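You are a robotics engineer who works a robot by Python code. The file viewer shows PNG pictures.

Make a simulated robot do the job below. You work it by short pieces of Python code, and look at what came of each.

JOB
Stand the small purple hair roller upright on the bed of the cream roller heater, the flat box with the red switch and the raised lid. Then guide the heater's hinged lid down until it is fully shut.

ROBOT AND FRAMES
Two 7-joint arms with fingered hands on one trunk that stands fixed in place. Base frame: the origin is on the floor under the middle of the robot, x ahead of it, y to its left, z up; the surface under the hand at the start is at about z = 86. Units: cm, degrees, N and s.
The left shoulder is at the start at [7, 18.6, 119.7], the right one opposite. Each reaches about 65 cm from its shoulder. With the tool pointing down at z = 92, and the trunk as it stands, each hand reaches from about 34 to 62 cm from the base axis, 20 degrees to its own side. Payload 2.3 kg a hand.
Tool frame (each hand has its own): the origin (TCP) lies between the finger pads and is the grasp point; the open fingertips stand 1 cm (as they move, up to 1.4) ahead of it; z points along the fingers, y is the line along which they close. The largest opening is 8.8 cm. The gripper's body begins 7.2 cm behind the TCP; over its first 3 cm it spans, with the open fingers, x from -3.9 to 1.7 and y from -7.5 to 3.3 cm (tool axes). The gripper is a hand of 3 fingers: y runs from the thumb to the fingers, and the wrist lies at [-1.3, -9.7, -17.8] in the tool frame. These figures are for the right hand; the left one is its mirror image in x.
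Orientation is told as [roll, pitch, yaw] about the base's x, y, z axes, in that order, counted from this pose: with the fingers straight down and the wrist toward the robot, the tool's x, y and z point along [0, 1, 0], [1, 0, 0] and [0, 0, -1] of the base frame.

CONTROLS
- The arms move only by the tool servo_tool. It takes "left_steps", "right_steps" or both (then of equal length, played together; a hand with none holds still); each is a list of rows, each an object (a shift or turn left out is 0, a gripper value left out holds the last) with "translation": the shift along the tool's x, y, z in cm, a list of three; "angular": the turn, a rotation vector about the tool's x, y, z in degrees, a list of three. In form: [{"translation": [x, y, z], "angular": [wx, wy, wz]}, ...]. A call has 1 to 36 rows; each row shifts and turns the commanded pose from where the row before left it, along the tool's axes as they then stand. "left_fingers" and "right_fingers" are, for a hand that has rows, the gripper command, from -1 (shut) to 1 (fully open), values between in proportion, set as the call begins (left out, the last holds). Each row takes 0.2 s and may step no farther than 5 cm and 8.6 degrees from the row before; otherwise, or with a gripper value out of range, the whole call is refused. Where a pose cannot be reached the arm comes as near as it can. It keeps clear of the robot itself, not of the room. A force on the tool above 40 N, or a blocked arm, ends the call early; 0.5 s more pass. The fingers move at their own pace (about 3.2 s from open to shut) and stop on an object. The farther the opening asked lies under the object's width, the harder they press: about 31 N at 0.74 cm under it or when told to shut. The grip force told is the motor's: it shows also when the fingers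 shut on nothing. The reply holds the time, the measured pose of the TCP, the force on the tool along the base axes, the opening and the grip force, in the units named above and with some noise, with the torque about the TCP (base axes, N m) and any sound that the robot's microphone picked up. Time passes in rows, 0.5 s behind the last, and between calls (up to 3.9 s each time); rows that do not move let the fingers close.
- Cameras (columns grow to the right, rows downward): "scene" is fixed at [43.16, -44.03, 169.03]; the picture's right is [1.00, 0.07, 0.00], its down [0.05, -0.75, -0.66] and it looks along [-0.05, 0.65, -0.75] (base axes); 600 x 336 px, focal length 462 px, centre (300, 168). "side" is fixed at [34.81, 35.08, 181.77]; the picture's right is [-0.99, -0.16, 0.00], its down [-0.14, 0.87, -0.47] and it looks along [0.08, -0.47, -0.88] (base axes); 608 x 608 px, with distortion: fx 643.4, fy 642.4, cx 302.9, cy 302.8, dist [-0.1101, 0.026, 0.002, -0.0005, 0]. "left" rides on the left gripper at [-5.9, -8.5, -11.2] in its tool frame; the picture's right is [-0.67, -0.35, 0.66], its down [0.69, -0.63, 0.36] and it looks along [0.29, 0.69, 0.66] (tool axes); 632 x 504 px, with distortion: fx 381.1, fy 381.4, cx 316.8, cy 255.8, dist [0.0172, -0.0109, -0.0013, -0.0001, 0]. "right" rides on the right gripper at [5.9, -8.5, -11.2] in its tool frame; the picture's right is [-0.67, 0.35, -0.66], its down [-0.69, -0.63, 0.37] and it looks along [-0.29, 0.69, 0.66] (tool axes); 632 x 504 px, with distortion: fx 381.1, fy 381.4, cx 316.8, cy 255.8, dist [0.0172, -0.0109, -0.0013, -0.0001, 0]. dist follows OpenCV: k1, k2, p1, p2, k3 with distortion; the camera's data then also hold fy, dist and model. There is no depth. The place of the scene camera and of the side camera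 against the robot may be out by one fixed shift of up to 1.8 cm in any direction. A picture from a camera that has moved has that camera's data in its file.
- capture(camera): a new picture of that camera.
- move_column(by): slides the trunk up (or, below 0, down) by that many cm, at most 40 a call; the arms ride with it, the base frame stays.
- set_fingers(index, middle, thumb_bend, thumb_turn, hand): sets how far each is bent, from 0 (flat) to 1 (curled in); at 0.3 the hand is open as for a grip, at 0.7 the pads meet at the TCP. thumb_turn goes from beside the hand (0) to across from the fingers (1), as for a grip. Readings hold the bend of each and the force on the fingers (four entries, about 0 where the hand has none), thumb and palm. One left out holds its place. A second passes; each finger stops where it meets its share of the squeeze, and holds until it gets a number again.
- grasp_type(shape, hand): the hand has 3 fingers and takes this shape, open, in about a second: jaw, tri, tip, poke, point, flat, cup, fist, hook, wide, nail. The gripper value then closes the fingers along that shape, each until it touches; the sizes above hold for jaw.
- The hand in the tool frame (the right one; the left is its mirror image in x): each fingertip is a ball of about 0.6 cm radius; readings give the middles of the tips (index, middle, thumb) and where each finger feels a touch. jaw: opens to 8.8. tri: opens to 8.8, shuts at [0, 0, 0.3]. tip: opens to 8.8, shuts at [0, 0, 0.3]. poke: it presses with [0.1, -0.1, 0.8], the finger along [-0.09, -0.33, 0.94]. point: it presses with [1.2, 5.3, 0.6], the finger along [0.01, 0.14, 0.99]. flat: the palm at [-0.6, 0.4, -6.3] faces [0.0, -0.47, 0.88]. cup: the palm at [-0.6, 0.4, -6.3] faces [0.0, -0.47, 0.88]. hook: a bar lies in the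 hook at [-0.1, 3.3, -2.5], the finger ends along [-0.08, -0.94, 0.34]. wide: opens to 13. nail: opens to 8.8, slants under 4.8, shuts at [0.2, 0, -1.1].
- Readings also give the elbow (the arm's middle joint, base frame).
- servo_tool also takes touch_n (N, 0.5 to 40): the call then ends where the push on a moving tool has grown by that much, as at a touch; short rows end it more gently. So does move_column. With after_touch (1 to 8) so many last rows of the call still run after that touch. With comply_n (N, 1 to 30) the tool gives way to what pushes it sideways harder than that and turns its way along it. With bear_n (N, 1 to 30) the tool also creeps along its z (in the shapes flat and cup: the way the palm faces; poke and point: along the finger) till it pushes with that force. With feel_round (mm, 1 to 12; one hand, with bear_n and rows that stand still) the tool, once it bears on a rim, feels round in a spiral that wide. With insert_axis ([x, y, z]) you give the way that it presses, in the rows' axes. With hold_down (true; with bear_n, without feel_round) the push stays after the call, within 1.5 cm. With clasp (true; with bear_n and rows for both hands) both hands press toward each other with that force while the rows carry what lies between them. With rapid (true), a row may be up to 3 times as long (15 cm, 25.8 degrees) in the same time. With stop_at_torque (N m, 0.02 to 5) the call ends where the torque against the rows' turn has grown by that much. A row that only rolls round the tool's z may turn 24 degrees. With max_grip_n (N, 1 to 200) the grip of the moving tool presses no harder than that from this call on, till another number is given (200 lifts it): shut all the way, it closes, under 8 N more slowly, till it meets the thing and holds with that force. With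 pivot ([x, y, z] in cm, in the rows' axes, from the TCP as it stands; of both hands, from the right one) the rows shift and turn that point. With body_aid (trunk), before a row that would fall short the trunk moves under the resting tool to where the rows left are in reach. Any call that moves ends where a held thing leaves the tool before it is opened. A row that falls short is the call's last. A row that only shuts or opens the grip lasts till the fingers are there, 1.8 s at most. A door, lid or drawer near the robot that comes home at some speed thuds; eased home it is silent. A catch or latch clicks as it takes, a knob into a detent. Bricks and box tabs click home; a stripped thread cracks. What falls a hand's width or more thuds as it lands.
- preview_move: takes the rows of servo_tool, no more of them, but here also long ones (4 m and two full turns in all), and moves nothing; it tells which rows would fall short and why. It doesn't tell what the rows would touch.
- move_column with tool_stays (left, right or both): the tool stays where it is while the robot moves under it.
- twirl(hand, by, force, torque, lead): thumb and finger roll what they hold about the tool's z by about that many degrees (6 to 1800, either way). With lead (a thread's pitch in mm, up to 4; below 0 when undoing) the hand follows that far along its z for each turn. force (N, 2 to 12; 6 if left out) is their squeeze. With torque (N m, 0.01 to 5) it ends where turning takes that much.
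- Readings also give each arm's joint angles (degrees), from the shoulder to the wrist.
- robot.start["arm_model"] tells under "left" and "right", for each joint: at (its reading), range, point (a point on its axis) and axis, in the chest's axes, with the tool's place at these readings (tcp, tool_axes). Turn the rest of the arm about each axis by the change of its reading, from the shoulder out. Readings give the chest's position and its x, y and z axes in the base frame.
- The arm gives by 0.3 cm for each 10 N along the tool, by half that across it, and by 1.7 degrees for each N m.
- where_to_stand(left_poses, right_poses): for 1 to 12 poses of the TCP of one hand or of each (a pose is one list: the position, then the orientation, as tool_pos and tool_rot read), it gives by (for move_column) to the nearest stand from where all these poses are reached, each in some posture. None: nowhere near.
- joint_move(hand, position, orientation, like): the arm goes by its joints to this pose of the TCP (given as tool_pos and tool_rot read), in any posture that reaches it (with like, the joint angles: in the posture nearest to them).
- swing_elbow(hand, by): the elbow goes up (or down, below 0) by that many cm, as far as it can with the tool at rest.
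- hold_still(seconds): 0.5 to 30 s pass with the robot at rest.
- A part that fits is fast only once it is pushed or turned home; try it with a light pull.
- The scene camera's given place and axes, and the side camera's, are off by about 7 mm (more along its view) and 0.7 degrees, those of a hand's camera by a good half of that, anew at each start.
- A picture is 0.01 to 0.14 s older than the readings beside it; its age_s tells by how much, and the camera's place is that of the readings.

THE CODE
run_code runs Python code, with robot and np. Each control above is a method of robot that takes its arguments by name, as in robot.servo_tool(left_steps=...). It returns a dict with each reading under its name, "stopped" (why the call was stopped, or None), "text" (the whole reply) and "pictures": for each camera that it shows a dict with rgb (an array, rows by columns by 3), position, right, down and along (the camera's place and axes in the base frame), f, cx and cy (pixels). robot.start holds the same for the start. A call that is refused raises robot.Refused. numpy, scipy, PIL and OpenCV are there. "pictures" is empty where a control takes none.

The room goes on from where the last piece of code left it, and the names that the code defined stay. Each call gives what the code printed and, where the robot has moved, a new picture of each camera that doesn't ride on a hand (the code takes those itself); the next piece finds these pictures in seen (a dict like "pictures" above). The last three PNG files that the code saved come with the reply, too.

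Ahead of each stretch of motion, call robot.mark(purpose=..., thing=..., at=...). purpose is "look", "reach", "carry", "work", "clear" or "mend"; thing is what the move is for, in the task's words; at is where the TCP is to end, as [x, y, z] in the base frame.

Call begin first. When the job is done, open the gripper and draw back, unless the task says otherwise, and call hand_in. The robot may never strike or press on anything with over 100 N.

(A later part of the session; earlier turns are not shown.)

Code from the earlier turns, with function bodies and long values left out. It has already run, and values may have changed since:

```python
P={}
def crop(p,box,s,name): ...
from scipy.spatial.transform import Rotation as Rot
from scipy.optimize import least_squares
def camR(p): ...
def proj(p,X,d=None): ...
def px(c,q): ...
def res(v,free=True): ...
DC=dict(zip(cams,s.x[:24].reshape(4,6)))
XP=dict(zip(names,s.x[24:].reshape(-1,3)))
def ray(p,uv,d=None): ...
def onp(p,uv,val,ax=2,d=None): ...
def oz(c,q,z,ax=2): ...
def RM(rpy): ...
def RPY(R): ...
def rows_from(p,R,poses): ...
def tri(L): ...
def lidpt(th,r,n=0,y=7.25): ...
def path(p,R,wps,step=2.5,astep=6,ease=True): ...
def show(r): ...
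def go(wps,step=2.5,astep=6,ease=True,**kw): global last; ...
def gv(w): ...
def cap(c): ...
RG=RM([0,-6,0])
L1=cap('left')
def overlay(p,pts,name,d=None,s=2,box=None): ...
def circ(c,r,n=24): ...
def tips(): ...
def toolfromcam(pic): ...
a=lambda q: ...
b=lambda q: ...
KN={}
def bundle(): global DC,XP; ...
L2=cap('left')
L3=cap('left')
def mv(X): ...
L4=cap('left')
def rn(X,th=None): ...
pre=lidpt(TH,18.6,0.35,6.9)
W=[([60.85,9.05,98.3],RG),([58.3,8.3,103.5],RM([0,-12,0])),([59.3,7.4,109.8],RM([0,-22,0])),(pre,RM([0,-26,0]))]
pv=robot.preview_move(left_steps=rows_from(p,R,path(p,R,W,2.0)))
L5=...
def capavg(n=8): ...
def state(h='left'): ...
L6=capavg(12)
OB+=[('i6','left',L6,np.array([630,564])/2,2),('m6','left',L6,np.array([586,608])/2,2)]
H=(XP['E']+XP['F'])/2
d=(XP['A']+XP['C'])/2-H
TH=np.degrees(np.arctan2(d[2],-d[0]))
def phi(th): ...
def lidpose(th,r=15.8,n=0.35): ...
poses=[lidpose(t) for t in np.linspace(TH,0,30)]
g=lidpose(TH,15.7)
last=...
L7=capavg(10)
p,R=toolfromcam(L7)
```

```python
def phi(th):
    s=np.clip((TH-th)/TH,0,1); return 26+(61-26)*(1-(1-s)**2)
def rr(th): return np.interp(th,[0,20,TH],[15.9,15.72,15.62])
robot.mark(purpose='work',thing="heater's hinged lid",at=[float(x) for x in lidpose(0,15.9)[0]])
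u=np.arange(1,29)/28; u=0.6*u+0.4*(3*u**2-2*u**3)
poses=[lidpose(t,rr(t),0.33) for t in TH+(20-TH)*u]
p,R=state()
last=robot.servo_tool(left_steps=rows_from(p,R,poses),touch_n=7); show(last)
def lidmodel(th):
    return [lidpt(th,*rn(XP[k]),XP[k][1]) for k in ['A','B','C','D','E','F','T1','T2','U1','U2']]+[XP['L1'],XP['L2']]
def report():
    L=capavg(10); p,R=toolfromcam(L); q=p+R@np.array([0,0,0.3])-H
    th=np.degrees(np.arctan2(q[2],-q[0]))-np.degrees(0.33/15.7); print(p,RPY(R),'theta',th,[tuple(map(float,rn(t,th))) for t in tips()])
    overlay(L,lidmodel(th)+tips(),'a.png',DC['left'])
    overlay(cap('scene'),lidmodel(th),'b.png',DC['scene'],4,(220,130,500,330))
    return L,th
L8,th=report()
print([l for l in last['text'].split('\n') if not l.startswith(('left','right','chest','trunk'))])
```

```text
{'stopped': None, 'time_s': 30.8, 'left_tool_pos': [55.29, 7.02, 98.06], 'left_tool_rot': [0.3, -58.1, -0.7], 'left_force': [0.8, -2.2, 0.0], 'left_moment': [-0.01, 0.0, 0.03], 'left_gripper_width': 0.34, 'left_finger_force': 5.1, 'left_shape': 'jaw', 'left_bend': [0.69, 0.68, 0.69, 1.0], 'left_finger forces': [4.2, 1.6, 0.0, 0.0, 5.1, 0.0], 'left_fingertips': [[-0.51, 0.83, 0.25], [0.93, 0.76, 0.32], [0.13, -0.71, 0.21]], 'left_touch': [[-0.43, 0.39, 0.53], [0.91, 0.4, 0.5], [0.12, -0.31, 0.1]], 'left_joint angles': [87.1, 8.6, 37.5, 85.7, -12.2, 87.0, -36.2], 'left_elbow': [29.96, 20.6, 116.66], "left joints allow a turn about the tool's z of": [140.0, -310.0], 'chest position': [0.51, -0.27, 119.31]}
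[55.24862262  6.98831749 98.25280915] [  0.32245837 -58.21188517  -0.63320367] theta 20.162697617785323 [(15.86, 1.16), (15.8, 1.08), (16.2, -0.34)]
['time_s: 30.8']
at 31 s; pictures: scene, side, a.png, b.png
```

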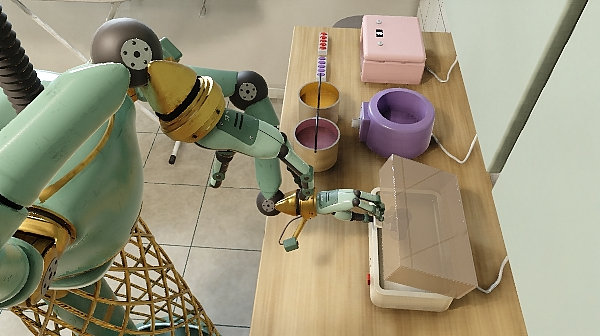

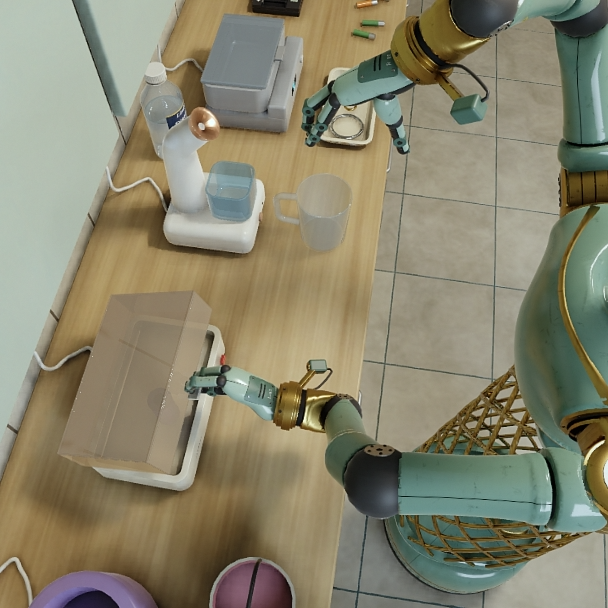

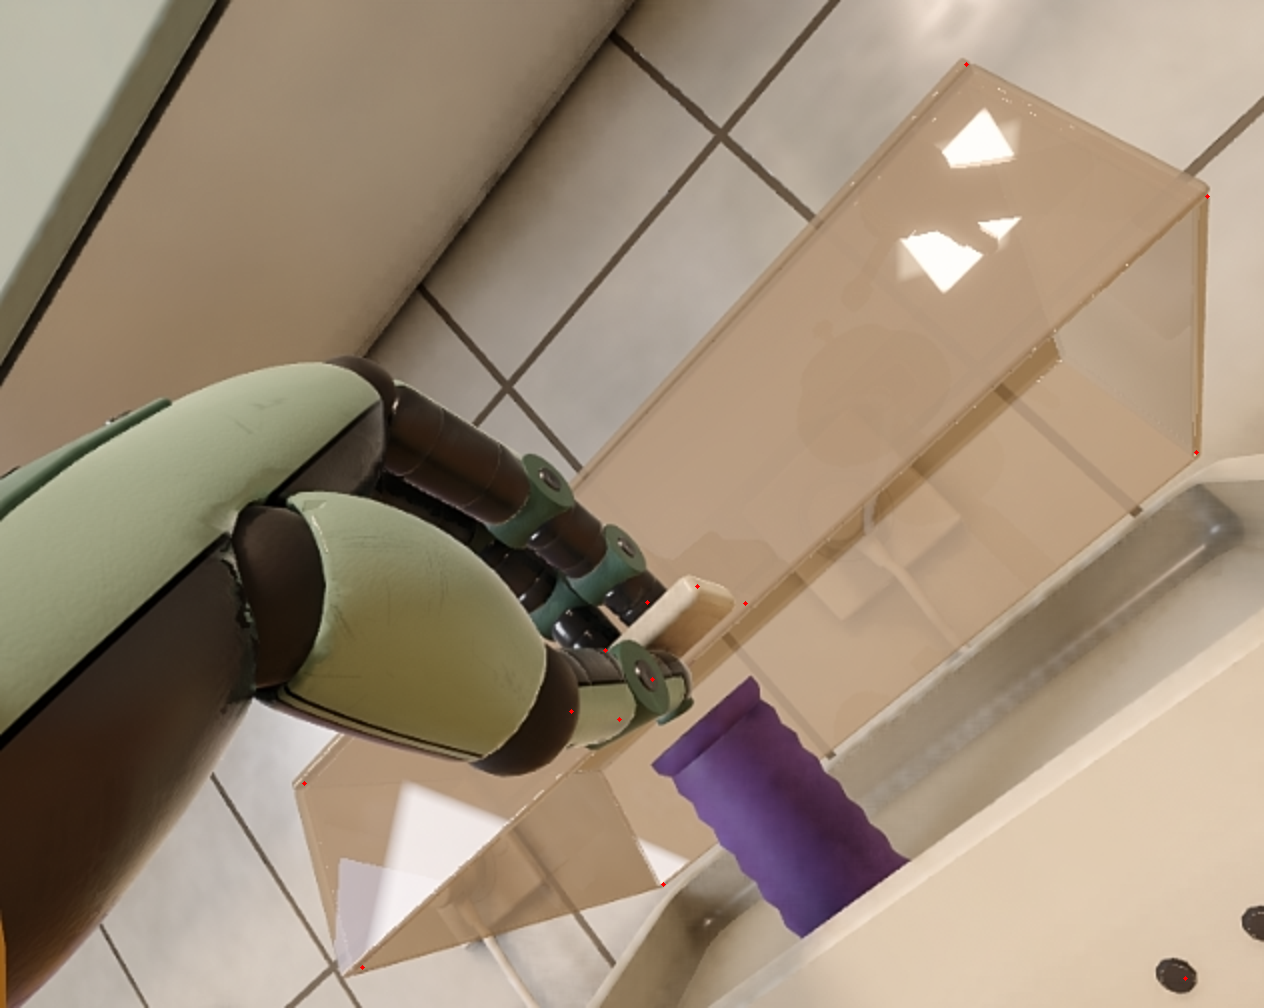

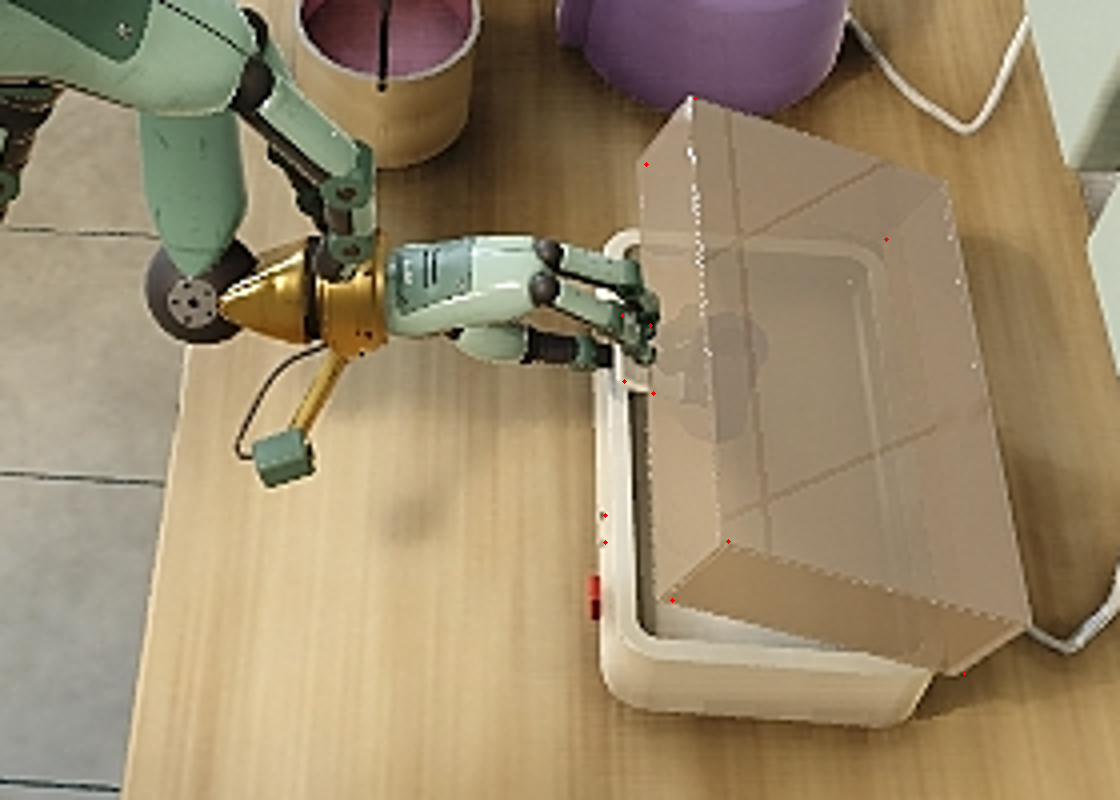

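```python
S8=cap('scene'); D8=cap('side')
o8=[('A',L8,'left',np.array([345,977])/2),('B',L8,'left',np.array([293,784])/2),('C',L8,'left',np.array([1210,188])/2),('D',L8,'left',np.array([963,58])/2),
('T2',L8,'left',np.array([692,581])/2),('U2',L8,'left',np.array([738,605])/2)]
sc=lambda q:np.array([220+q[0]/4,130+q[1]/4])
o8+=[('A',S8,'scene',sc((637,163))),('B',S8,'scene',sc((690,96))),('C',S8,'scene',sc((660,600))),('D',S8,'scene',sc((724,540)))]
def rotabout(X,h,a):
    d=X-np.array([h[0],0,h[1]]); return Rot.from_euler('y',-a,degrees=True).apply(d)+np.array([h[0],0,h[1]])
def f(v): return np.concatenate([(proj(pic,rotabout(XP[k],v[:2],v[2])+[0,v[3]*(c=='left'),0],DC[c])[0]-uv)/(2 if c=='left' else .7) for k,pic,c,uv in o8])
s=least_squares(f,[70.3,92.2,50,0]); print(s.x,s.fun.round(1))
h2=s.x[:2]; a8=s.x[2]
for k in ['A','B','C','D','E','F','T1','T2','U1','U2']: print(k,rotabout(XP[k],h2,TH).round(2))
print('tips in closed frame',[rotabout(t,h2,TH-a8).round(2) for t in tips()])
print('LED',onp(L8,np.array([1176,975])/2,3.52,1,DC['left']))
for xx in (55.0,55.2,55.4): print(xx,'front rim edge',onp(L8,np.array([1000,826])/2,xx,0,DC['left']).round(2),onp(L2,np.array([600,157])/2,xx,0,DC['left']).round(2),onp(L4,np.array([1000,862])/2,xx,0,DC['left']).round(2))
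crop(D8,(150,330,380,450),5,'a.png'); crop(L8,(250,240,632,504),3,'b.png')
```

```text
[7.04097393e+01 9.15075580e+01 4.86238867e+01 3.15130221e-02] [ 0.9 -0.4  0.7  0.7  0.1 -0.8  0.4 -0.2 -1.6  0.9 -0.3 -0.3  0.7  0.2
 -0.2  0.8  0.9 -0.3 -0.8  0.3]
A [55.13 19.35 91.77]
B [54.92 19.37 97.22]
C [55.09 -5.48 91.7 ]
D [54.74 -5.42 97.13]
E [69.82 -5.46 91.75]
F [69.54 19.37 91.73]
T1 [53.17  8.91 91.97]
T2 [53.11  5.12 92.01]
U1 [54.75  8.94 91.82]
U2 [54.7   5.03 91.79]
tips in closed frame [array([54.22,  6.47, 92.95]), array([54.28,  7.91, 92.87]), array([53.91,  7.12, 91.44])]
LED [54.75262485  3.52       89.00771556]
55.0 front rim edge [55.    4.   91.95] [55.    1.99 91.95] [55.    6.18 91.48]
55.2 front rim edge [55.2   4.05 91.88] [55.2   1.99 91.88] [55.2   6.34 90.85]
55.4 front rim edge [55.4   4.09 91.82] [55.4   1.99 91.82] [55.4   6.5  90.23]
at 31 s; pictures: a.png, b.png
```

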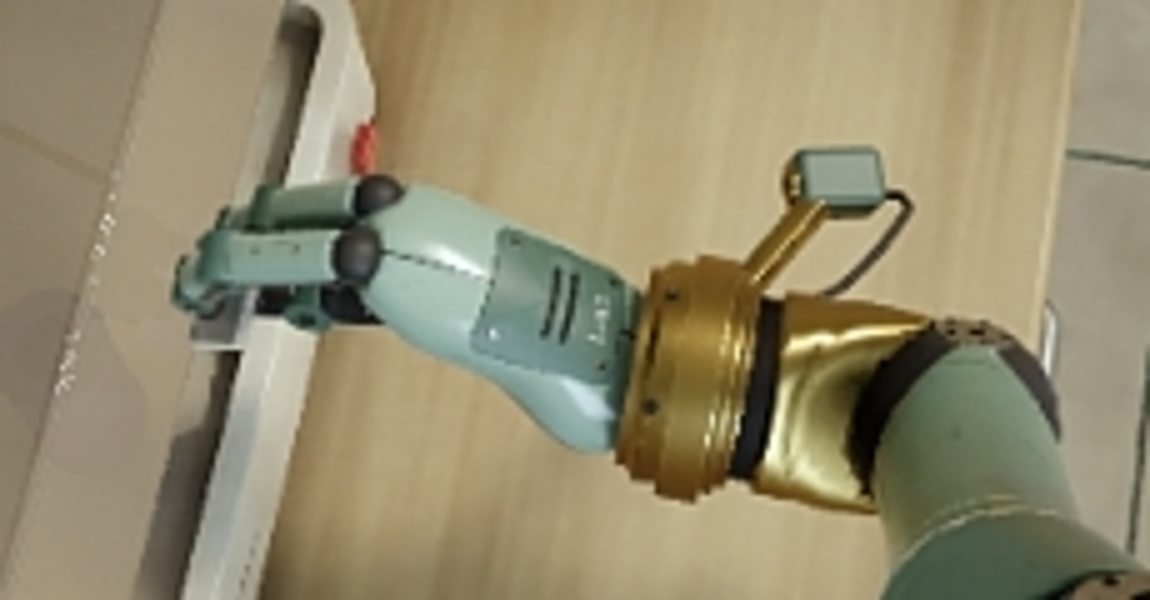

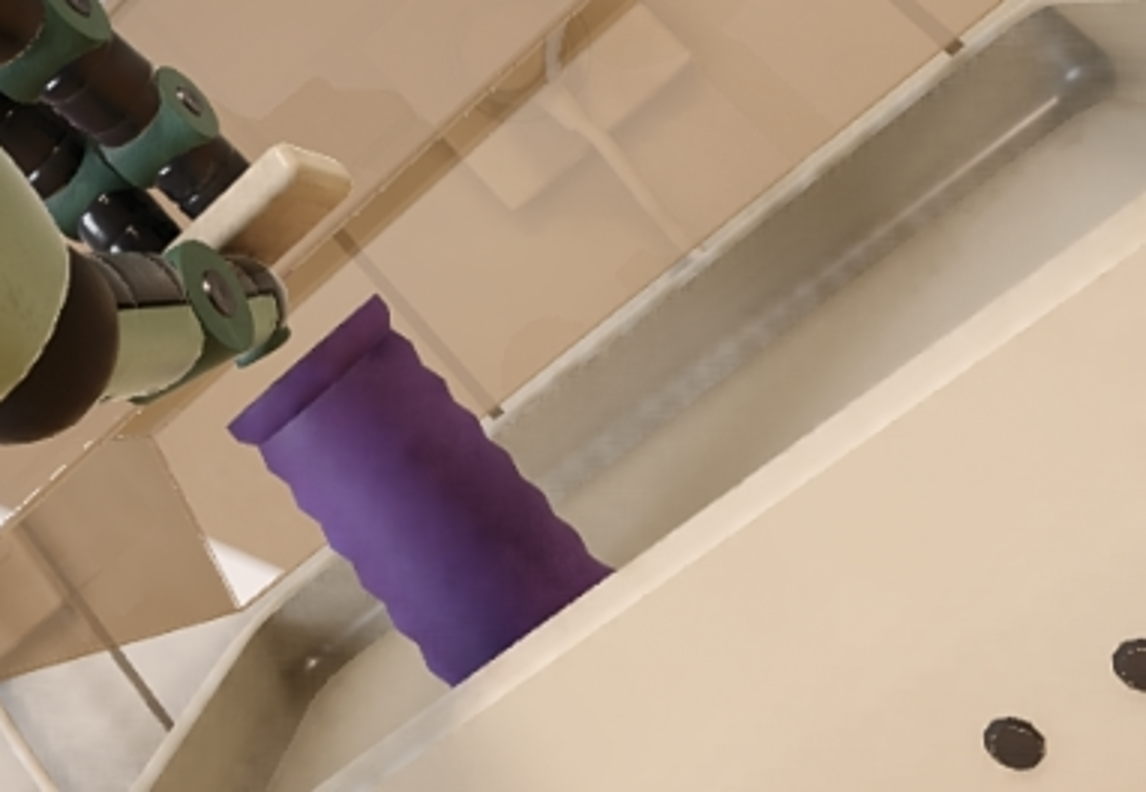

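```python
p,R=state(); off=np.array([0,0.04,0.26]); c0=p+R@off
rem=TH-a8+0.3; ph0=-RPY(R)[1]
u=np.arange(1,19)/18; u=0.45*u+0.55*(1-(1-u)**2)
poses=[]
for s_ in u:
    c=rotabout(c0,h2,rem*s_)+np.array([-0.2*s_,0,0]); S=RM([0.3*(1-s_),-(ph0+(60.5-ph0)*s_),-0.6*(1-s_)])
    poses.append((c-S@off,S))
print(poses[-1][0])
pv=robot.preview_move(left_steps=rows_from(p,R,poses)); print(pv['text'])
if pv['text'].startswith('every row'):
    robot.mark(purpose='work',thing="heater's hinged lid",at=[float(x) for x in poses[-1][0]])
    last=robot.servo_tool(left_steps=rows_from(p,R,poses)+[{}]*3,touch_n=5); show(last)
    print([l for l in last['text'].split('\n') if not l.startswith(('left','right','chest','trunk'))])
L9=capavg(10); print(toolfromcam(L9)[0],[t.round(2) for t in tips()])
crop(L9,(0,0,632,504),2,'a.png'); crop(cap('scene'),(220,130,500,330),4,'b.png'); crop(cap('side'),(40,280,380,510),3,'c.png')
```

```text
[53.64308783  6.9871055  92.17868572]
every row is in reach
left fingertips at the last pose, as now bent (base frame): [[54.6, 6.5, 92.6], [54.6, 7.9, 92.6], [53.7, 7.1, 91.4]]
{'stopped': "stopped in row 18 (left hand): the force on the tool changed by as much as was asked; the commanded pose now lies on the row's line, as far along as the tool got", 'time_s': 34.8, 'left_tool_pos': [53.82, 7.01, 92.67], 'left_tool_rot': [-0.1, -60.5, 0.1], 'left_force': [2.5, -0.1, -0.1], 'left_moment': [-0.01, -0.06, -0.01], 'left_gripper_width': 0.23, 'left_finger_force': 4.9, 'left_shape': 'jaw', 'left_bend': [0.67, 0.66, 0.7, 1.0], 'left_finger forces': [4.4, 3.1, 0.1, 0.1, 6.4, 0.1], 'left_fingertips': [[-0.53, 0.88, 0.37], [1.1, 1.03, 0.28], [0.09, -0.75, 0.34]], 'left_touch': [[-0.47, 0.64, 0.62], [1.19, 0.74, 0.76], [0.03, -0.49, 0.06]], 'left_joint angles': [73.6,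 3.4, 34.4, 71.6, -16.0, 90.3, -31.1], 'left_elbow': [28.21, 18.64, 111.01], "left joints allow a turn about the tool's z of": [150.0, -300.0], 'chest position': [0.66, -0.13, 119.26]}
['time_s: 34.8', 'heard: thud', "stopped in row 18 (left hand): the force on the tool changed by as much as was asked; the commanded pose now lies on the row's line, as far along as the tool got"]
[53.64933813  7.06684447 92.50941313] [array([54.41,  6.54, 93.09]), array([54.4 ,  8.17, 93.27]), array([53.58,  7.16, 91.69])]
at 35 s; pictures: scene, side, a.png, b.png, c.png
```

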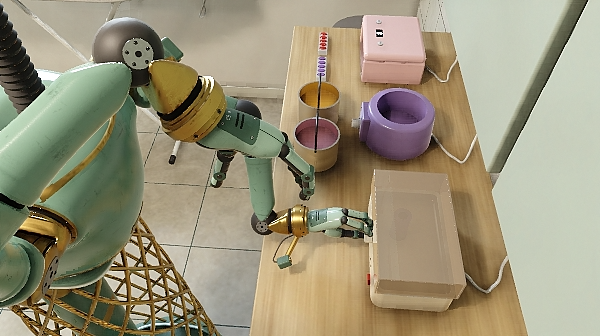

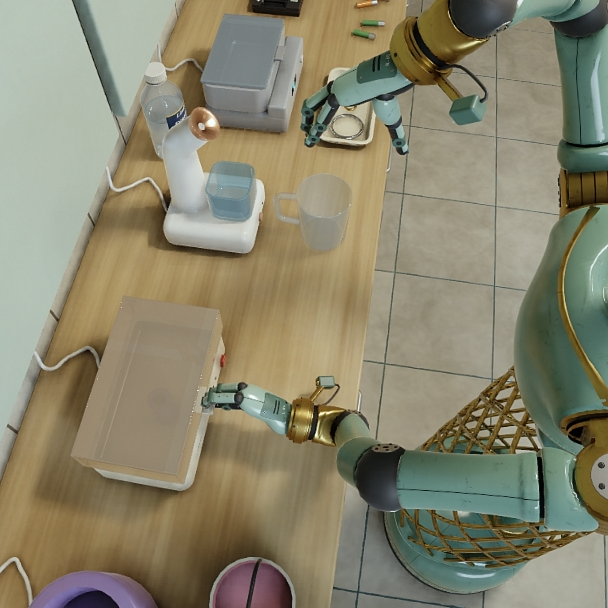

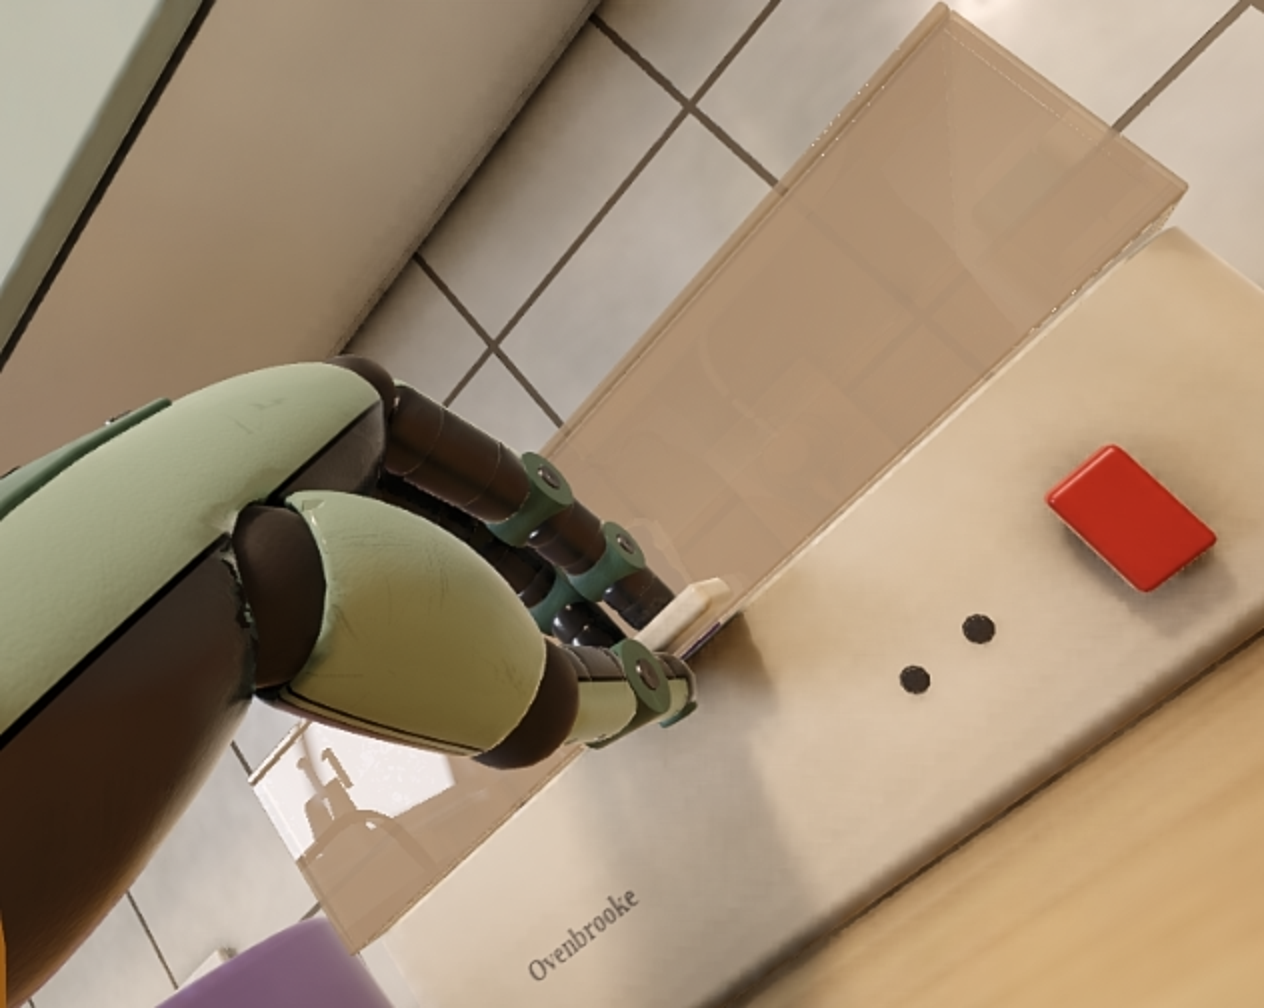

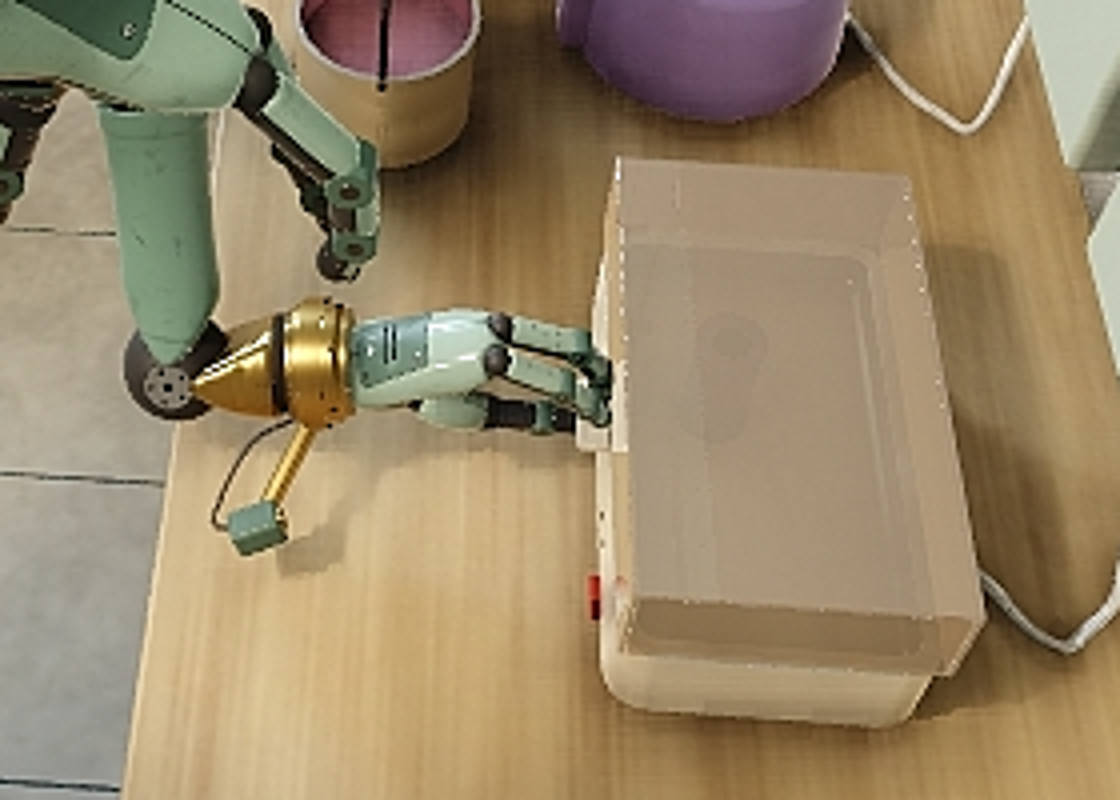

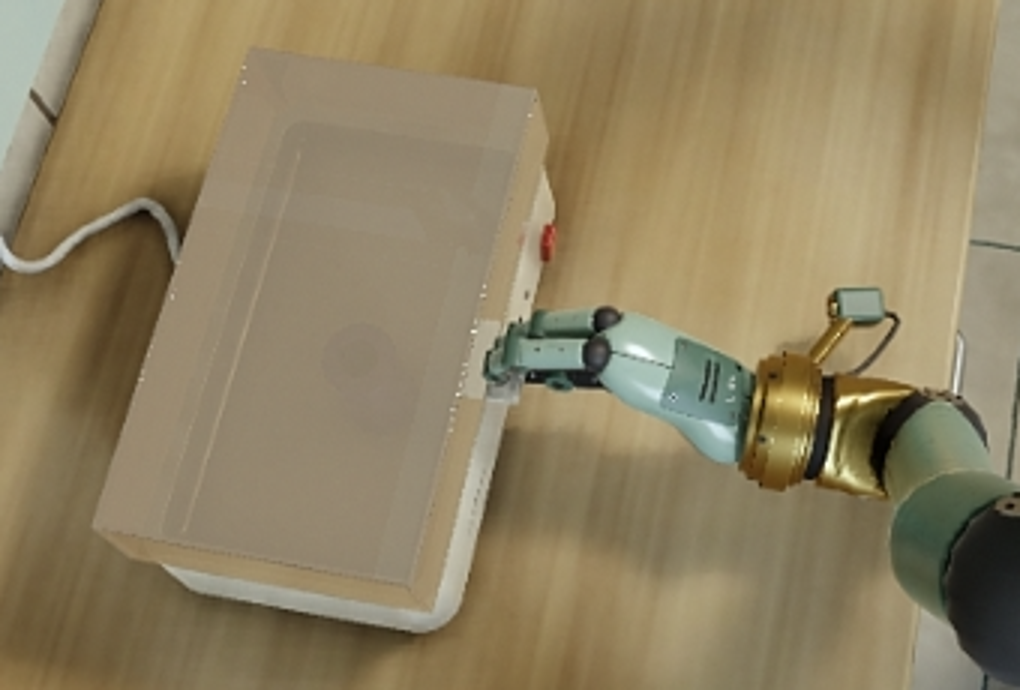

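```python
S9=cap('scene'); D9=cap('side')
sd=lambda q:np.array([40+q[0]/3,280+q[1]/3])
for n,qs,qd in [('front +y',(619,157),(410,588)),('front -y',(636,597),(537,89)),('back +y',(907,175),(93,526)),('back -y',(986,618),(251,47))]:
    print(n,tri([ray(S9,sc(qs),DC['scene']),ray(D9,sd(qd),DC['side'])]))
crop(L9,(300,250,420,350),9,'a.png'); crop(L9,(490,60,632,190),7,'b.png')
```

```text
front +y (array([55.23, 19.61, 97.52]), [0.04, 0.04])
front -y (array([55.07, -5.5 , 97.42]), [0.02, 0.02])
back +y (array([70.06, 19.41, 97.63]), [0.01, 0.01])
back -y (array([69.95, -5.49, 97.58]), [0.03, 0.03])
at 35 s; pictures: a.png, b.png
```

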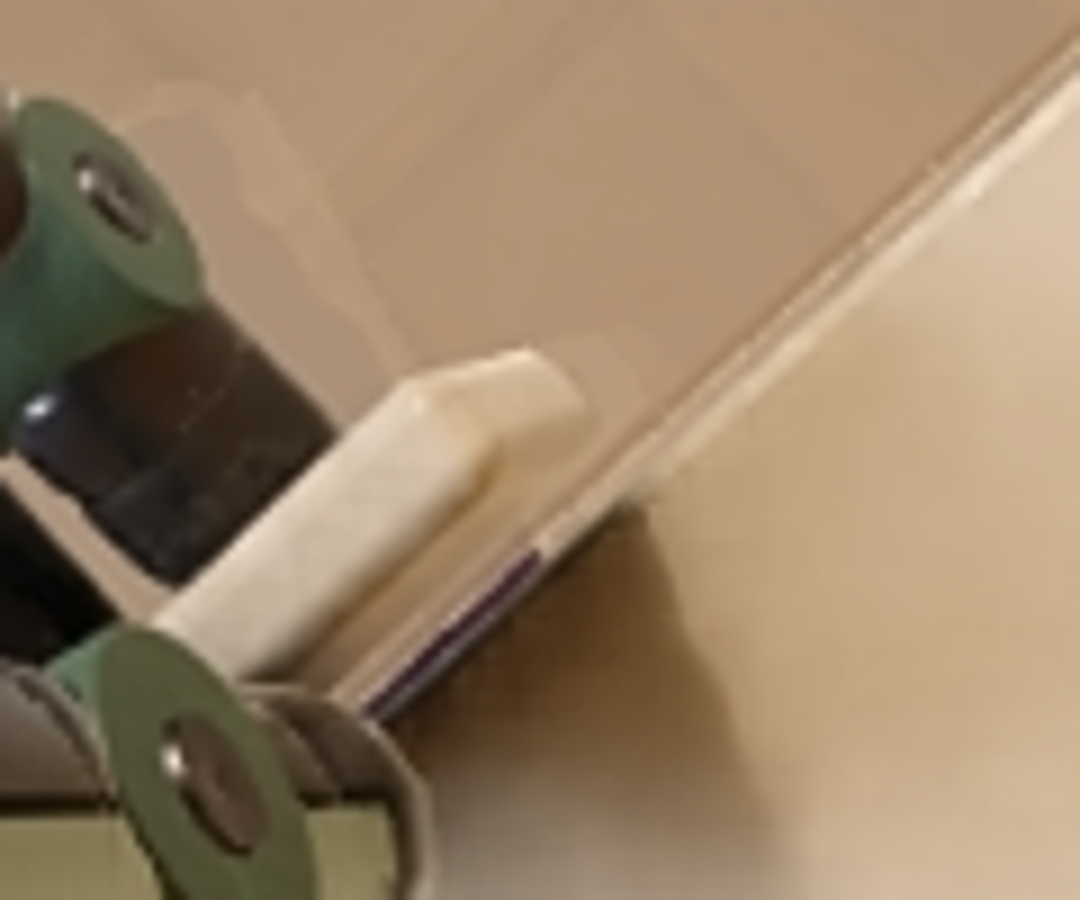

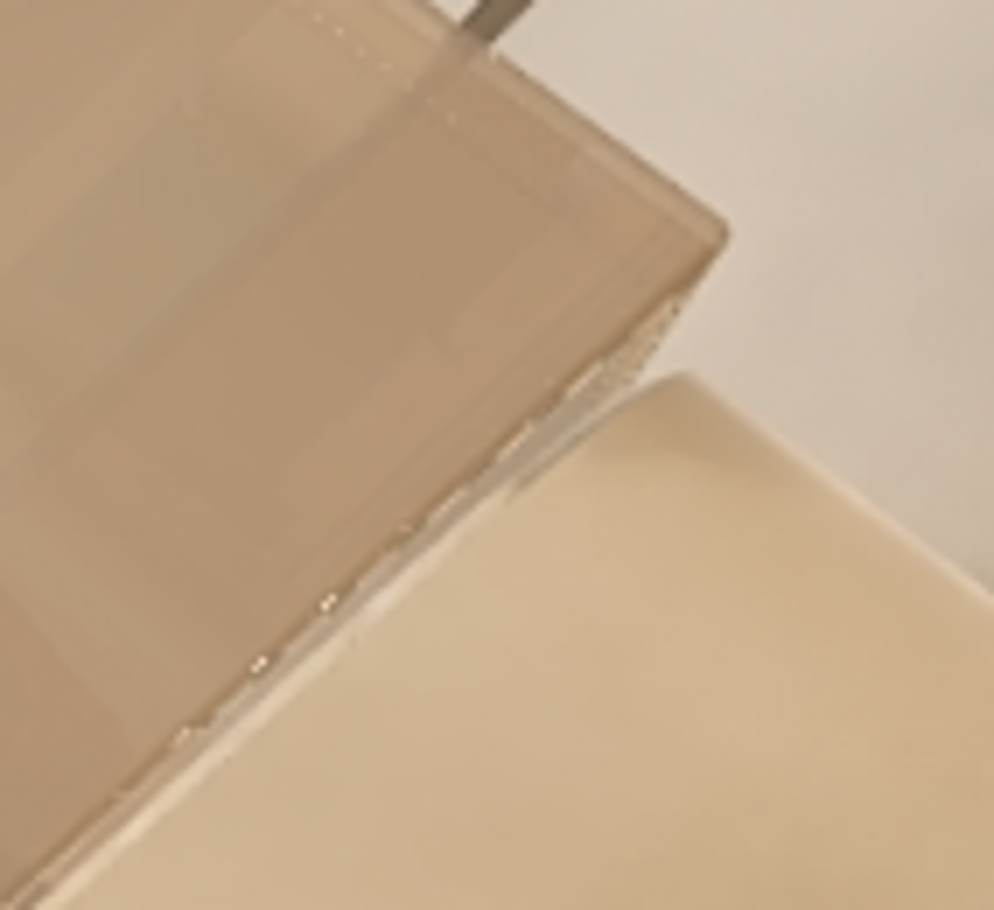

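```python
p,R=state()
first=[(p+np.array([-d,0,0]),R) for d in (0.15,0.35,0.7,1.4,2.5)]
rest=path(first[-1][0],R,[([48.3,7.6,94.2],RM([0,-57,0])),([44.5,11,105],RM([0,-33,0]))],step=1.8,astep=4,ease=False)
rows=rows_from(p,R,first+rest)
pv=robot.preview_move(left_steps=rows); print(pv['text'])
if pv['text'].startswith('every row'):
    robot.mark(purpose='clear',thing="heater's hinged lid",at=[44.5,11,105])
    last=robot.servo_tool(left_steps=[{}]+rows,left_fingers=gv(2.6)); show(last)
    print([l for l in last['text'].split('\n') if not l.startswith(('left','right','chest','trunk'))])
SA=cap('scene'); DA=cap('side'); LA=cap('left')
crop(LA,(0,0,632,504),2,'a.png'); crop(SA,(220,130,500,330),4,'b.png'); crop(DA,(40,280,380,510),3,'c.png')
```

```text
every row is in reach
left fingertips at the last pose, as now bent (base frame): [[45.8, 10.5, 105.2], [45.8, 12.0, 105.4], [44.3, 11.1, 104.4]]
{'stopped': None, 'time_s': 40.0, 'left_tool_pos': [44.89, 10.95, 105.02], 'left_tool_rot': [0.2, -32.9, 0.2], 'left_force': [-0.1, -0.4, 0.1], 'left_moment': [0.01, -0.01, 0.03], 'left_gripper_width': 2.69, 'left_finger_force': 0.0, 'left_shape': 'jaw', 'left_bend': [0.58, 0.58, 0.57, 1.0], 'left_finger forces': [0.1, 0.0, 0.0, 0.1, 0.0, 0.0], 'left_fingertips': [[-0.45, 1.87, 0.37], [0.9, 1.92, 0.31], [0.04, -1.93, 0.17]], 'left_joint angles': [118.9, 30.6, 44.4, 135.2, 17.0, 82.1, -52.5], 'left_elbow': [25.83, 29.0, 127.65], "left joints allow a turn about the tool's z of": [270.0, -300.0], 'chest position': [0.49, -0.02, 119.54]}
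['time_s: 40.0']
at 40 s; pictures: scene, side, a.png, b.png, c.png
```

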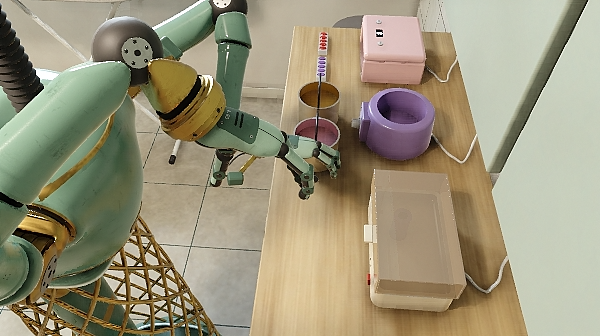

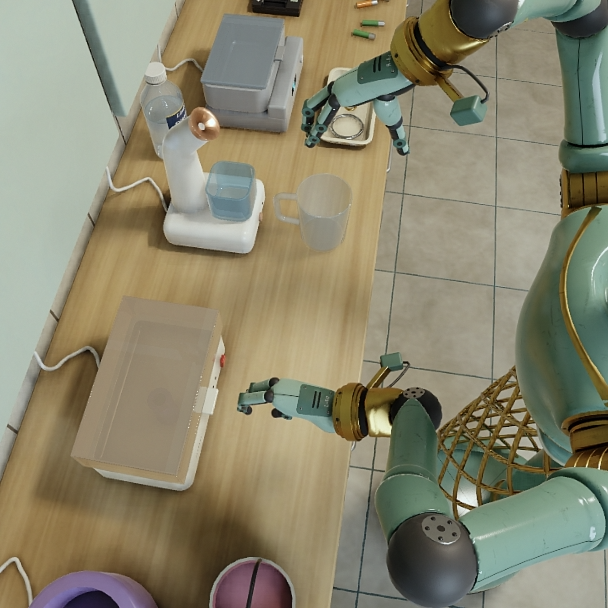

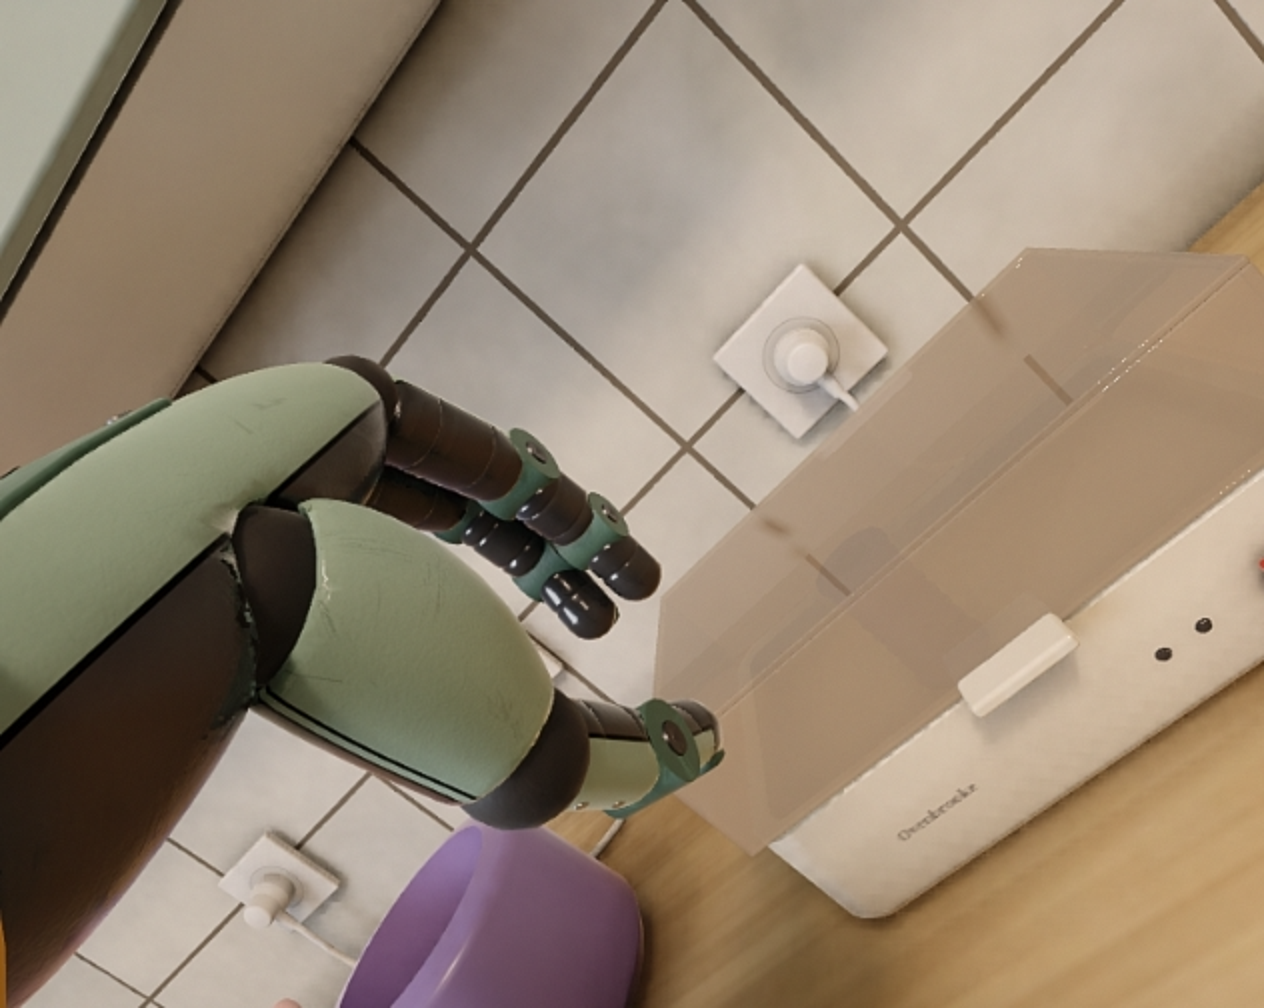

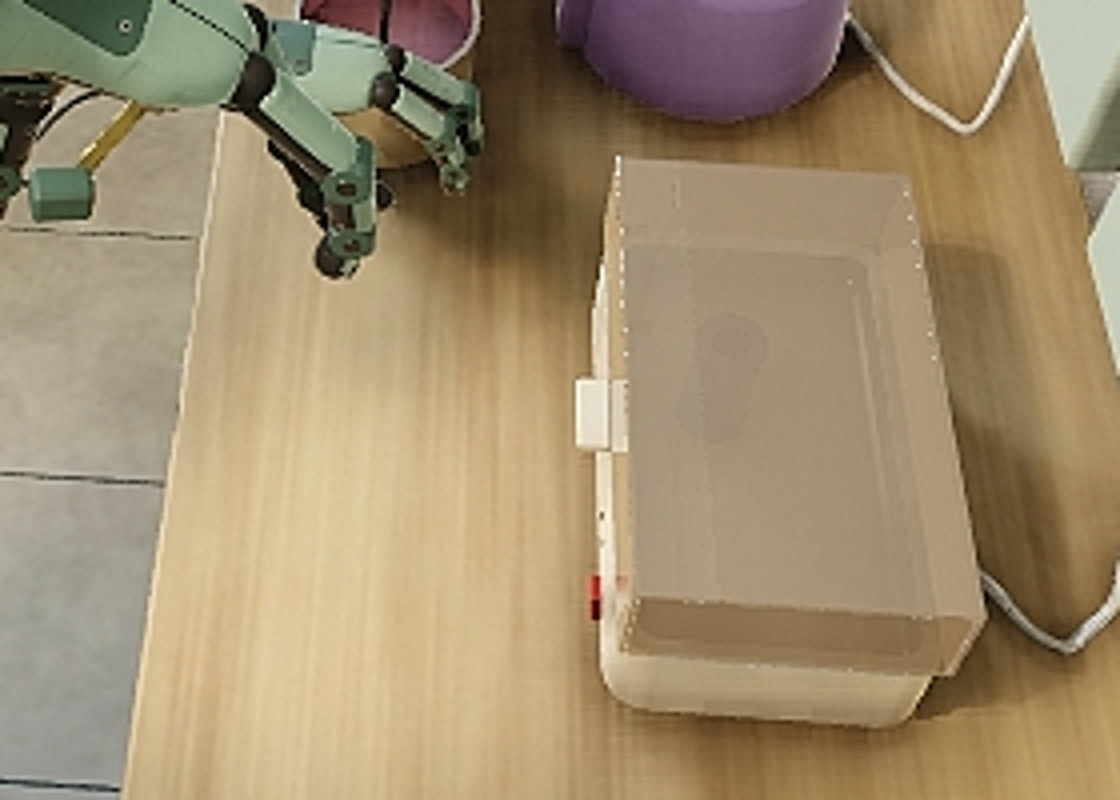

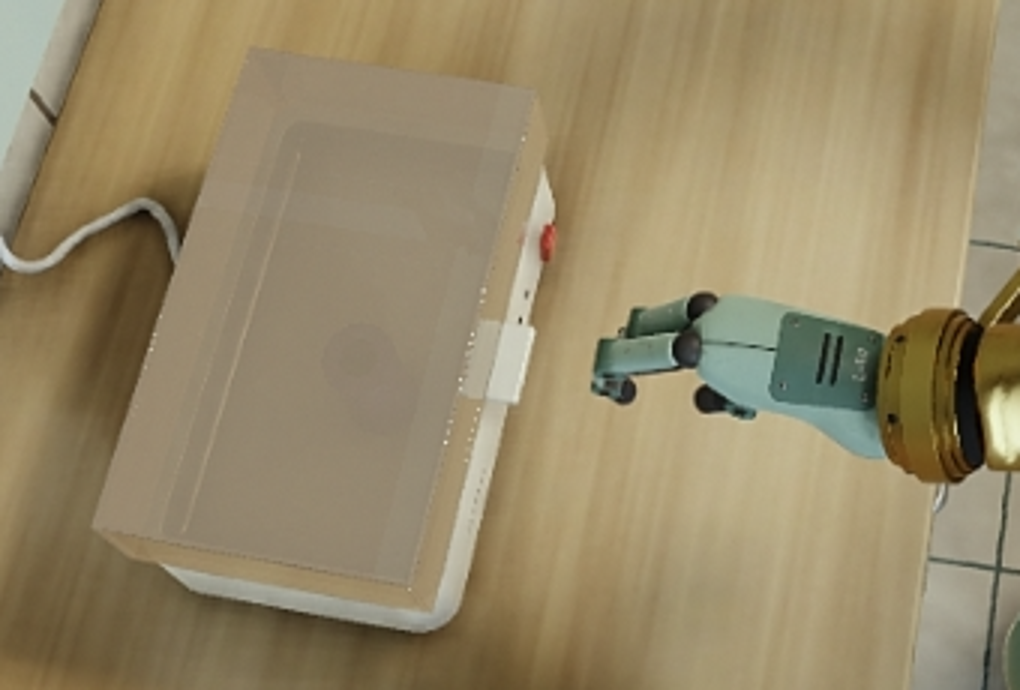

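```python
robot.mark(purpose='clear',thing="heater's hinged lid",at=[42.5,15,112])
go([([42.5,15,112],RM([0,-16,0]))],step=1.2,astep=3,left_fingers=1)
crop(cap('scene'),(340,150,500,330),6,'a.png')
```

```text
{'stopped': None, 'time_s': 42.1, 'left_tool_pos': [42.66, 15.14, 112.06], 'left_tool_rot': [-0.2, -16.0, -0.3], 'left_force': [-0.5, 0.6, -0.3], 'left_moment': [0.0, 0.01, -0.03], 'left_gripper_width': 8.0, 'left_finger_force': 0.0, 'left_shape': 'jaw', 'left_bend': [0.32, 0.3, 0.34, 0.97], 'left_finger forces': [0.1, 0.1, 0.0, 0.0, 0.0, 0.0], 'left_fingertips': [[-0.5, 4.89, 0.21], [0.93, 5.02, 0.3], [-0.04, -5.02, 0.08]], 'left_joint angles': [148.2, 45.7, 44.8, 131.6, 62.2, 57.1, -87.4], 'left_elbow': [17.54, 33.67, 133.35], "left joints allow a turn about the tool's z of": [30.0, -340.0], 'chest position': [0.51, 0.07, 119.3]}
at 43 s; pictures: scene, side, a.png
```

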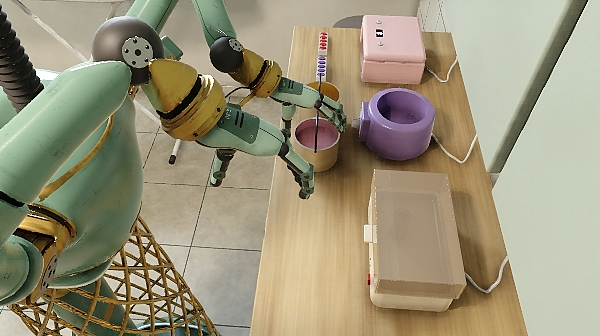

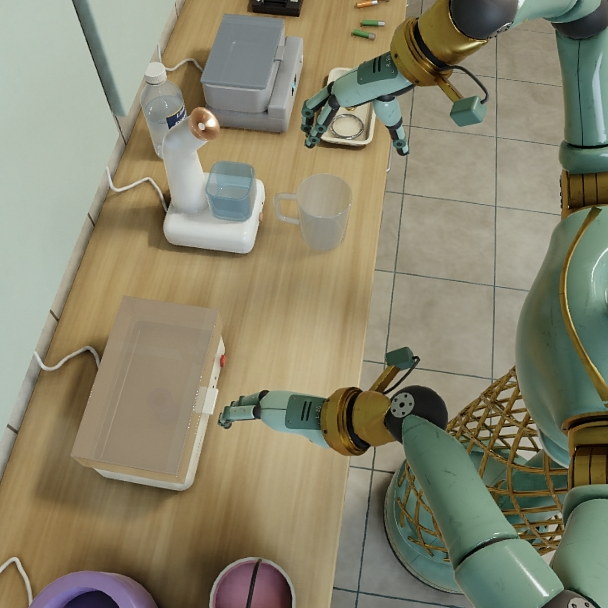

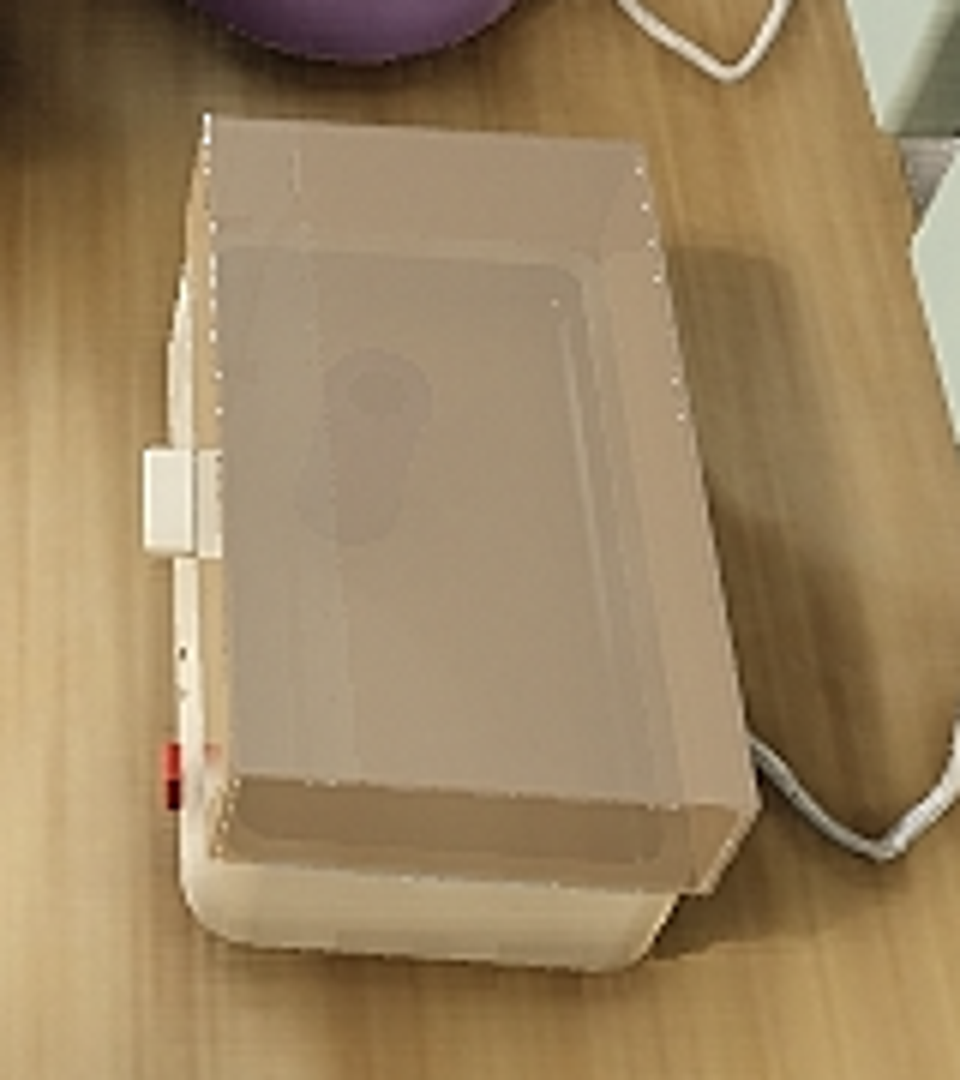

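Request:
hand_in()

```text
Handed in.
```

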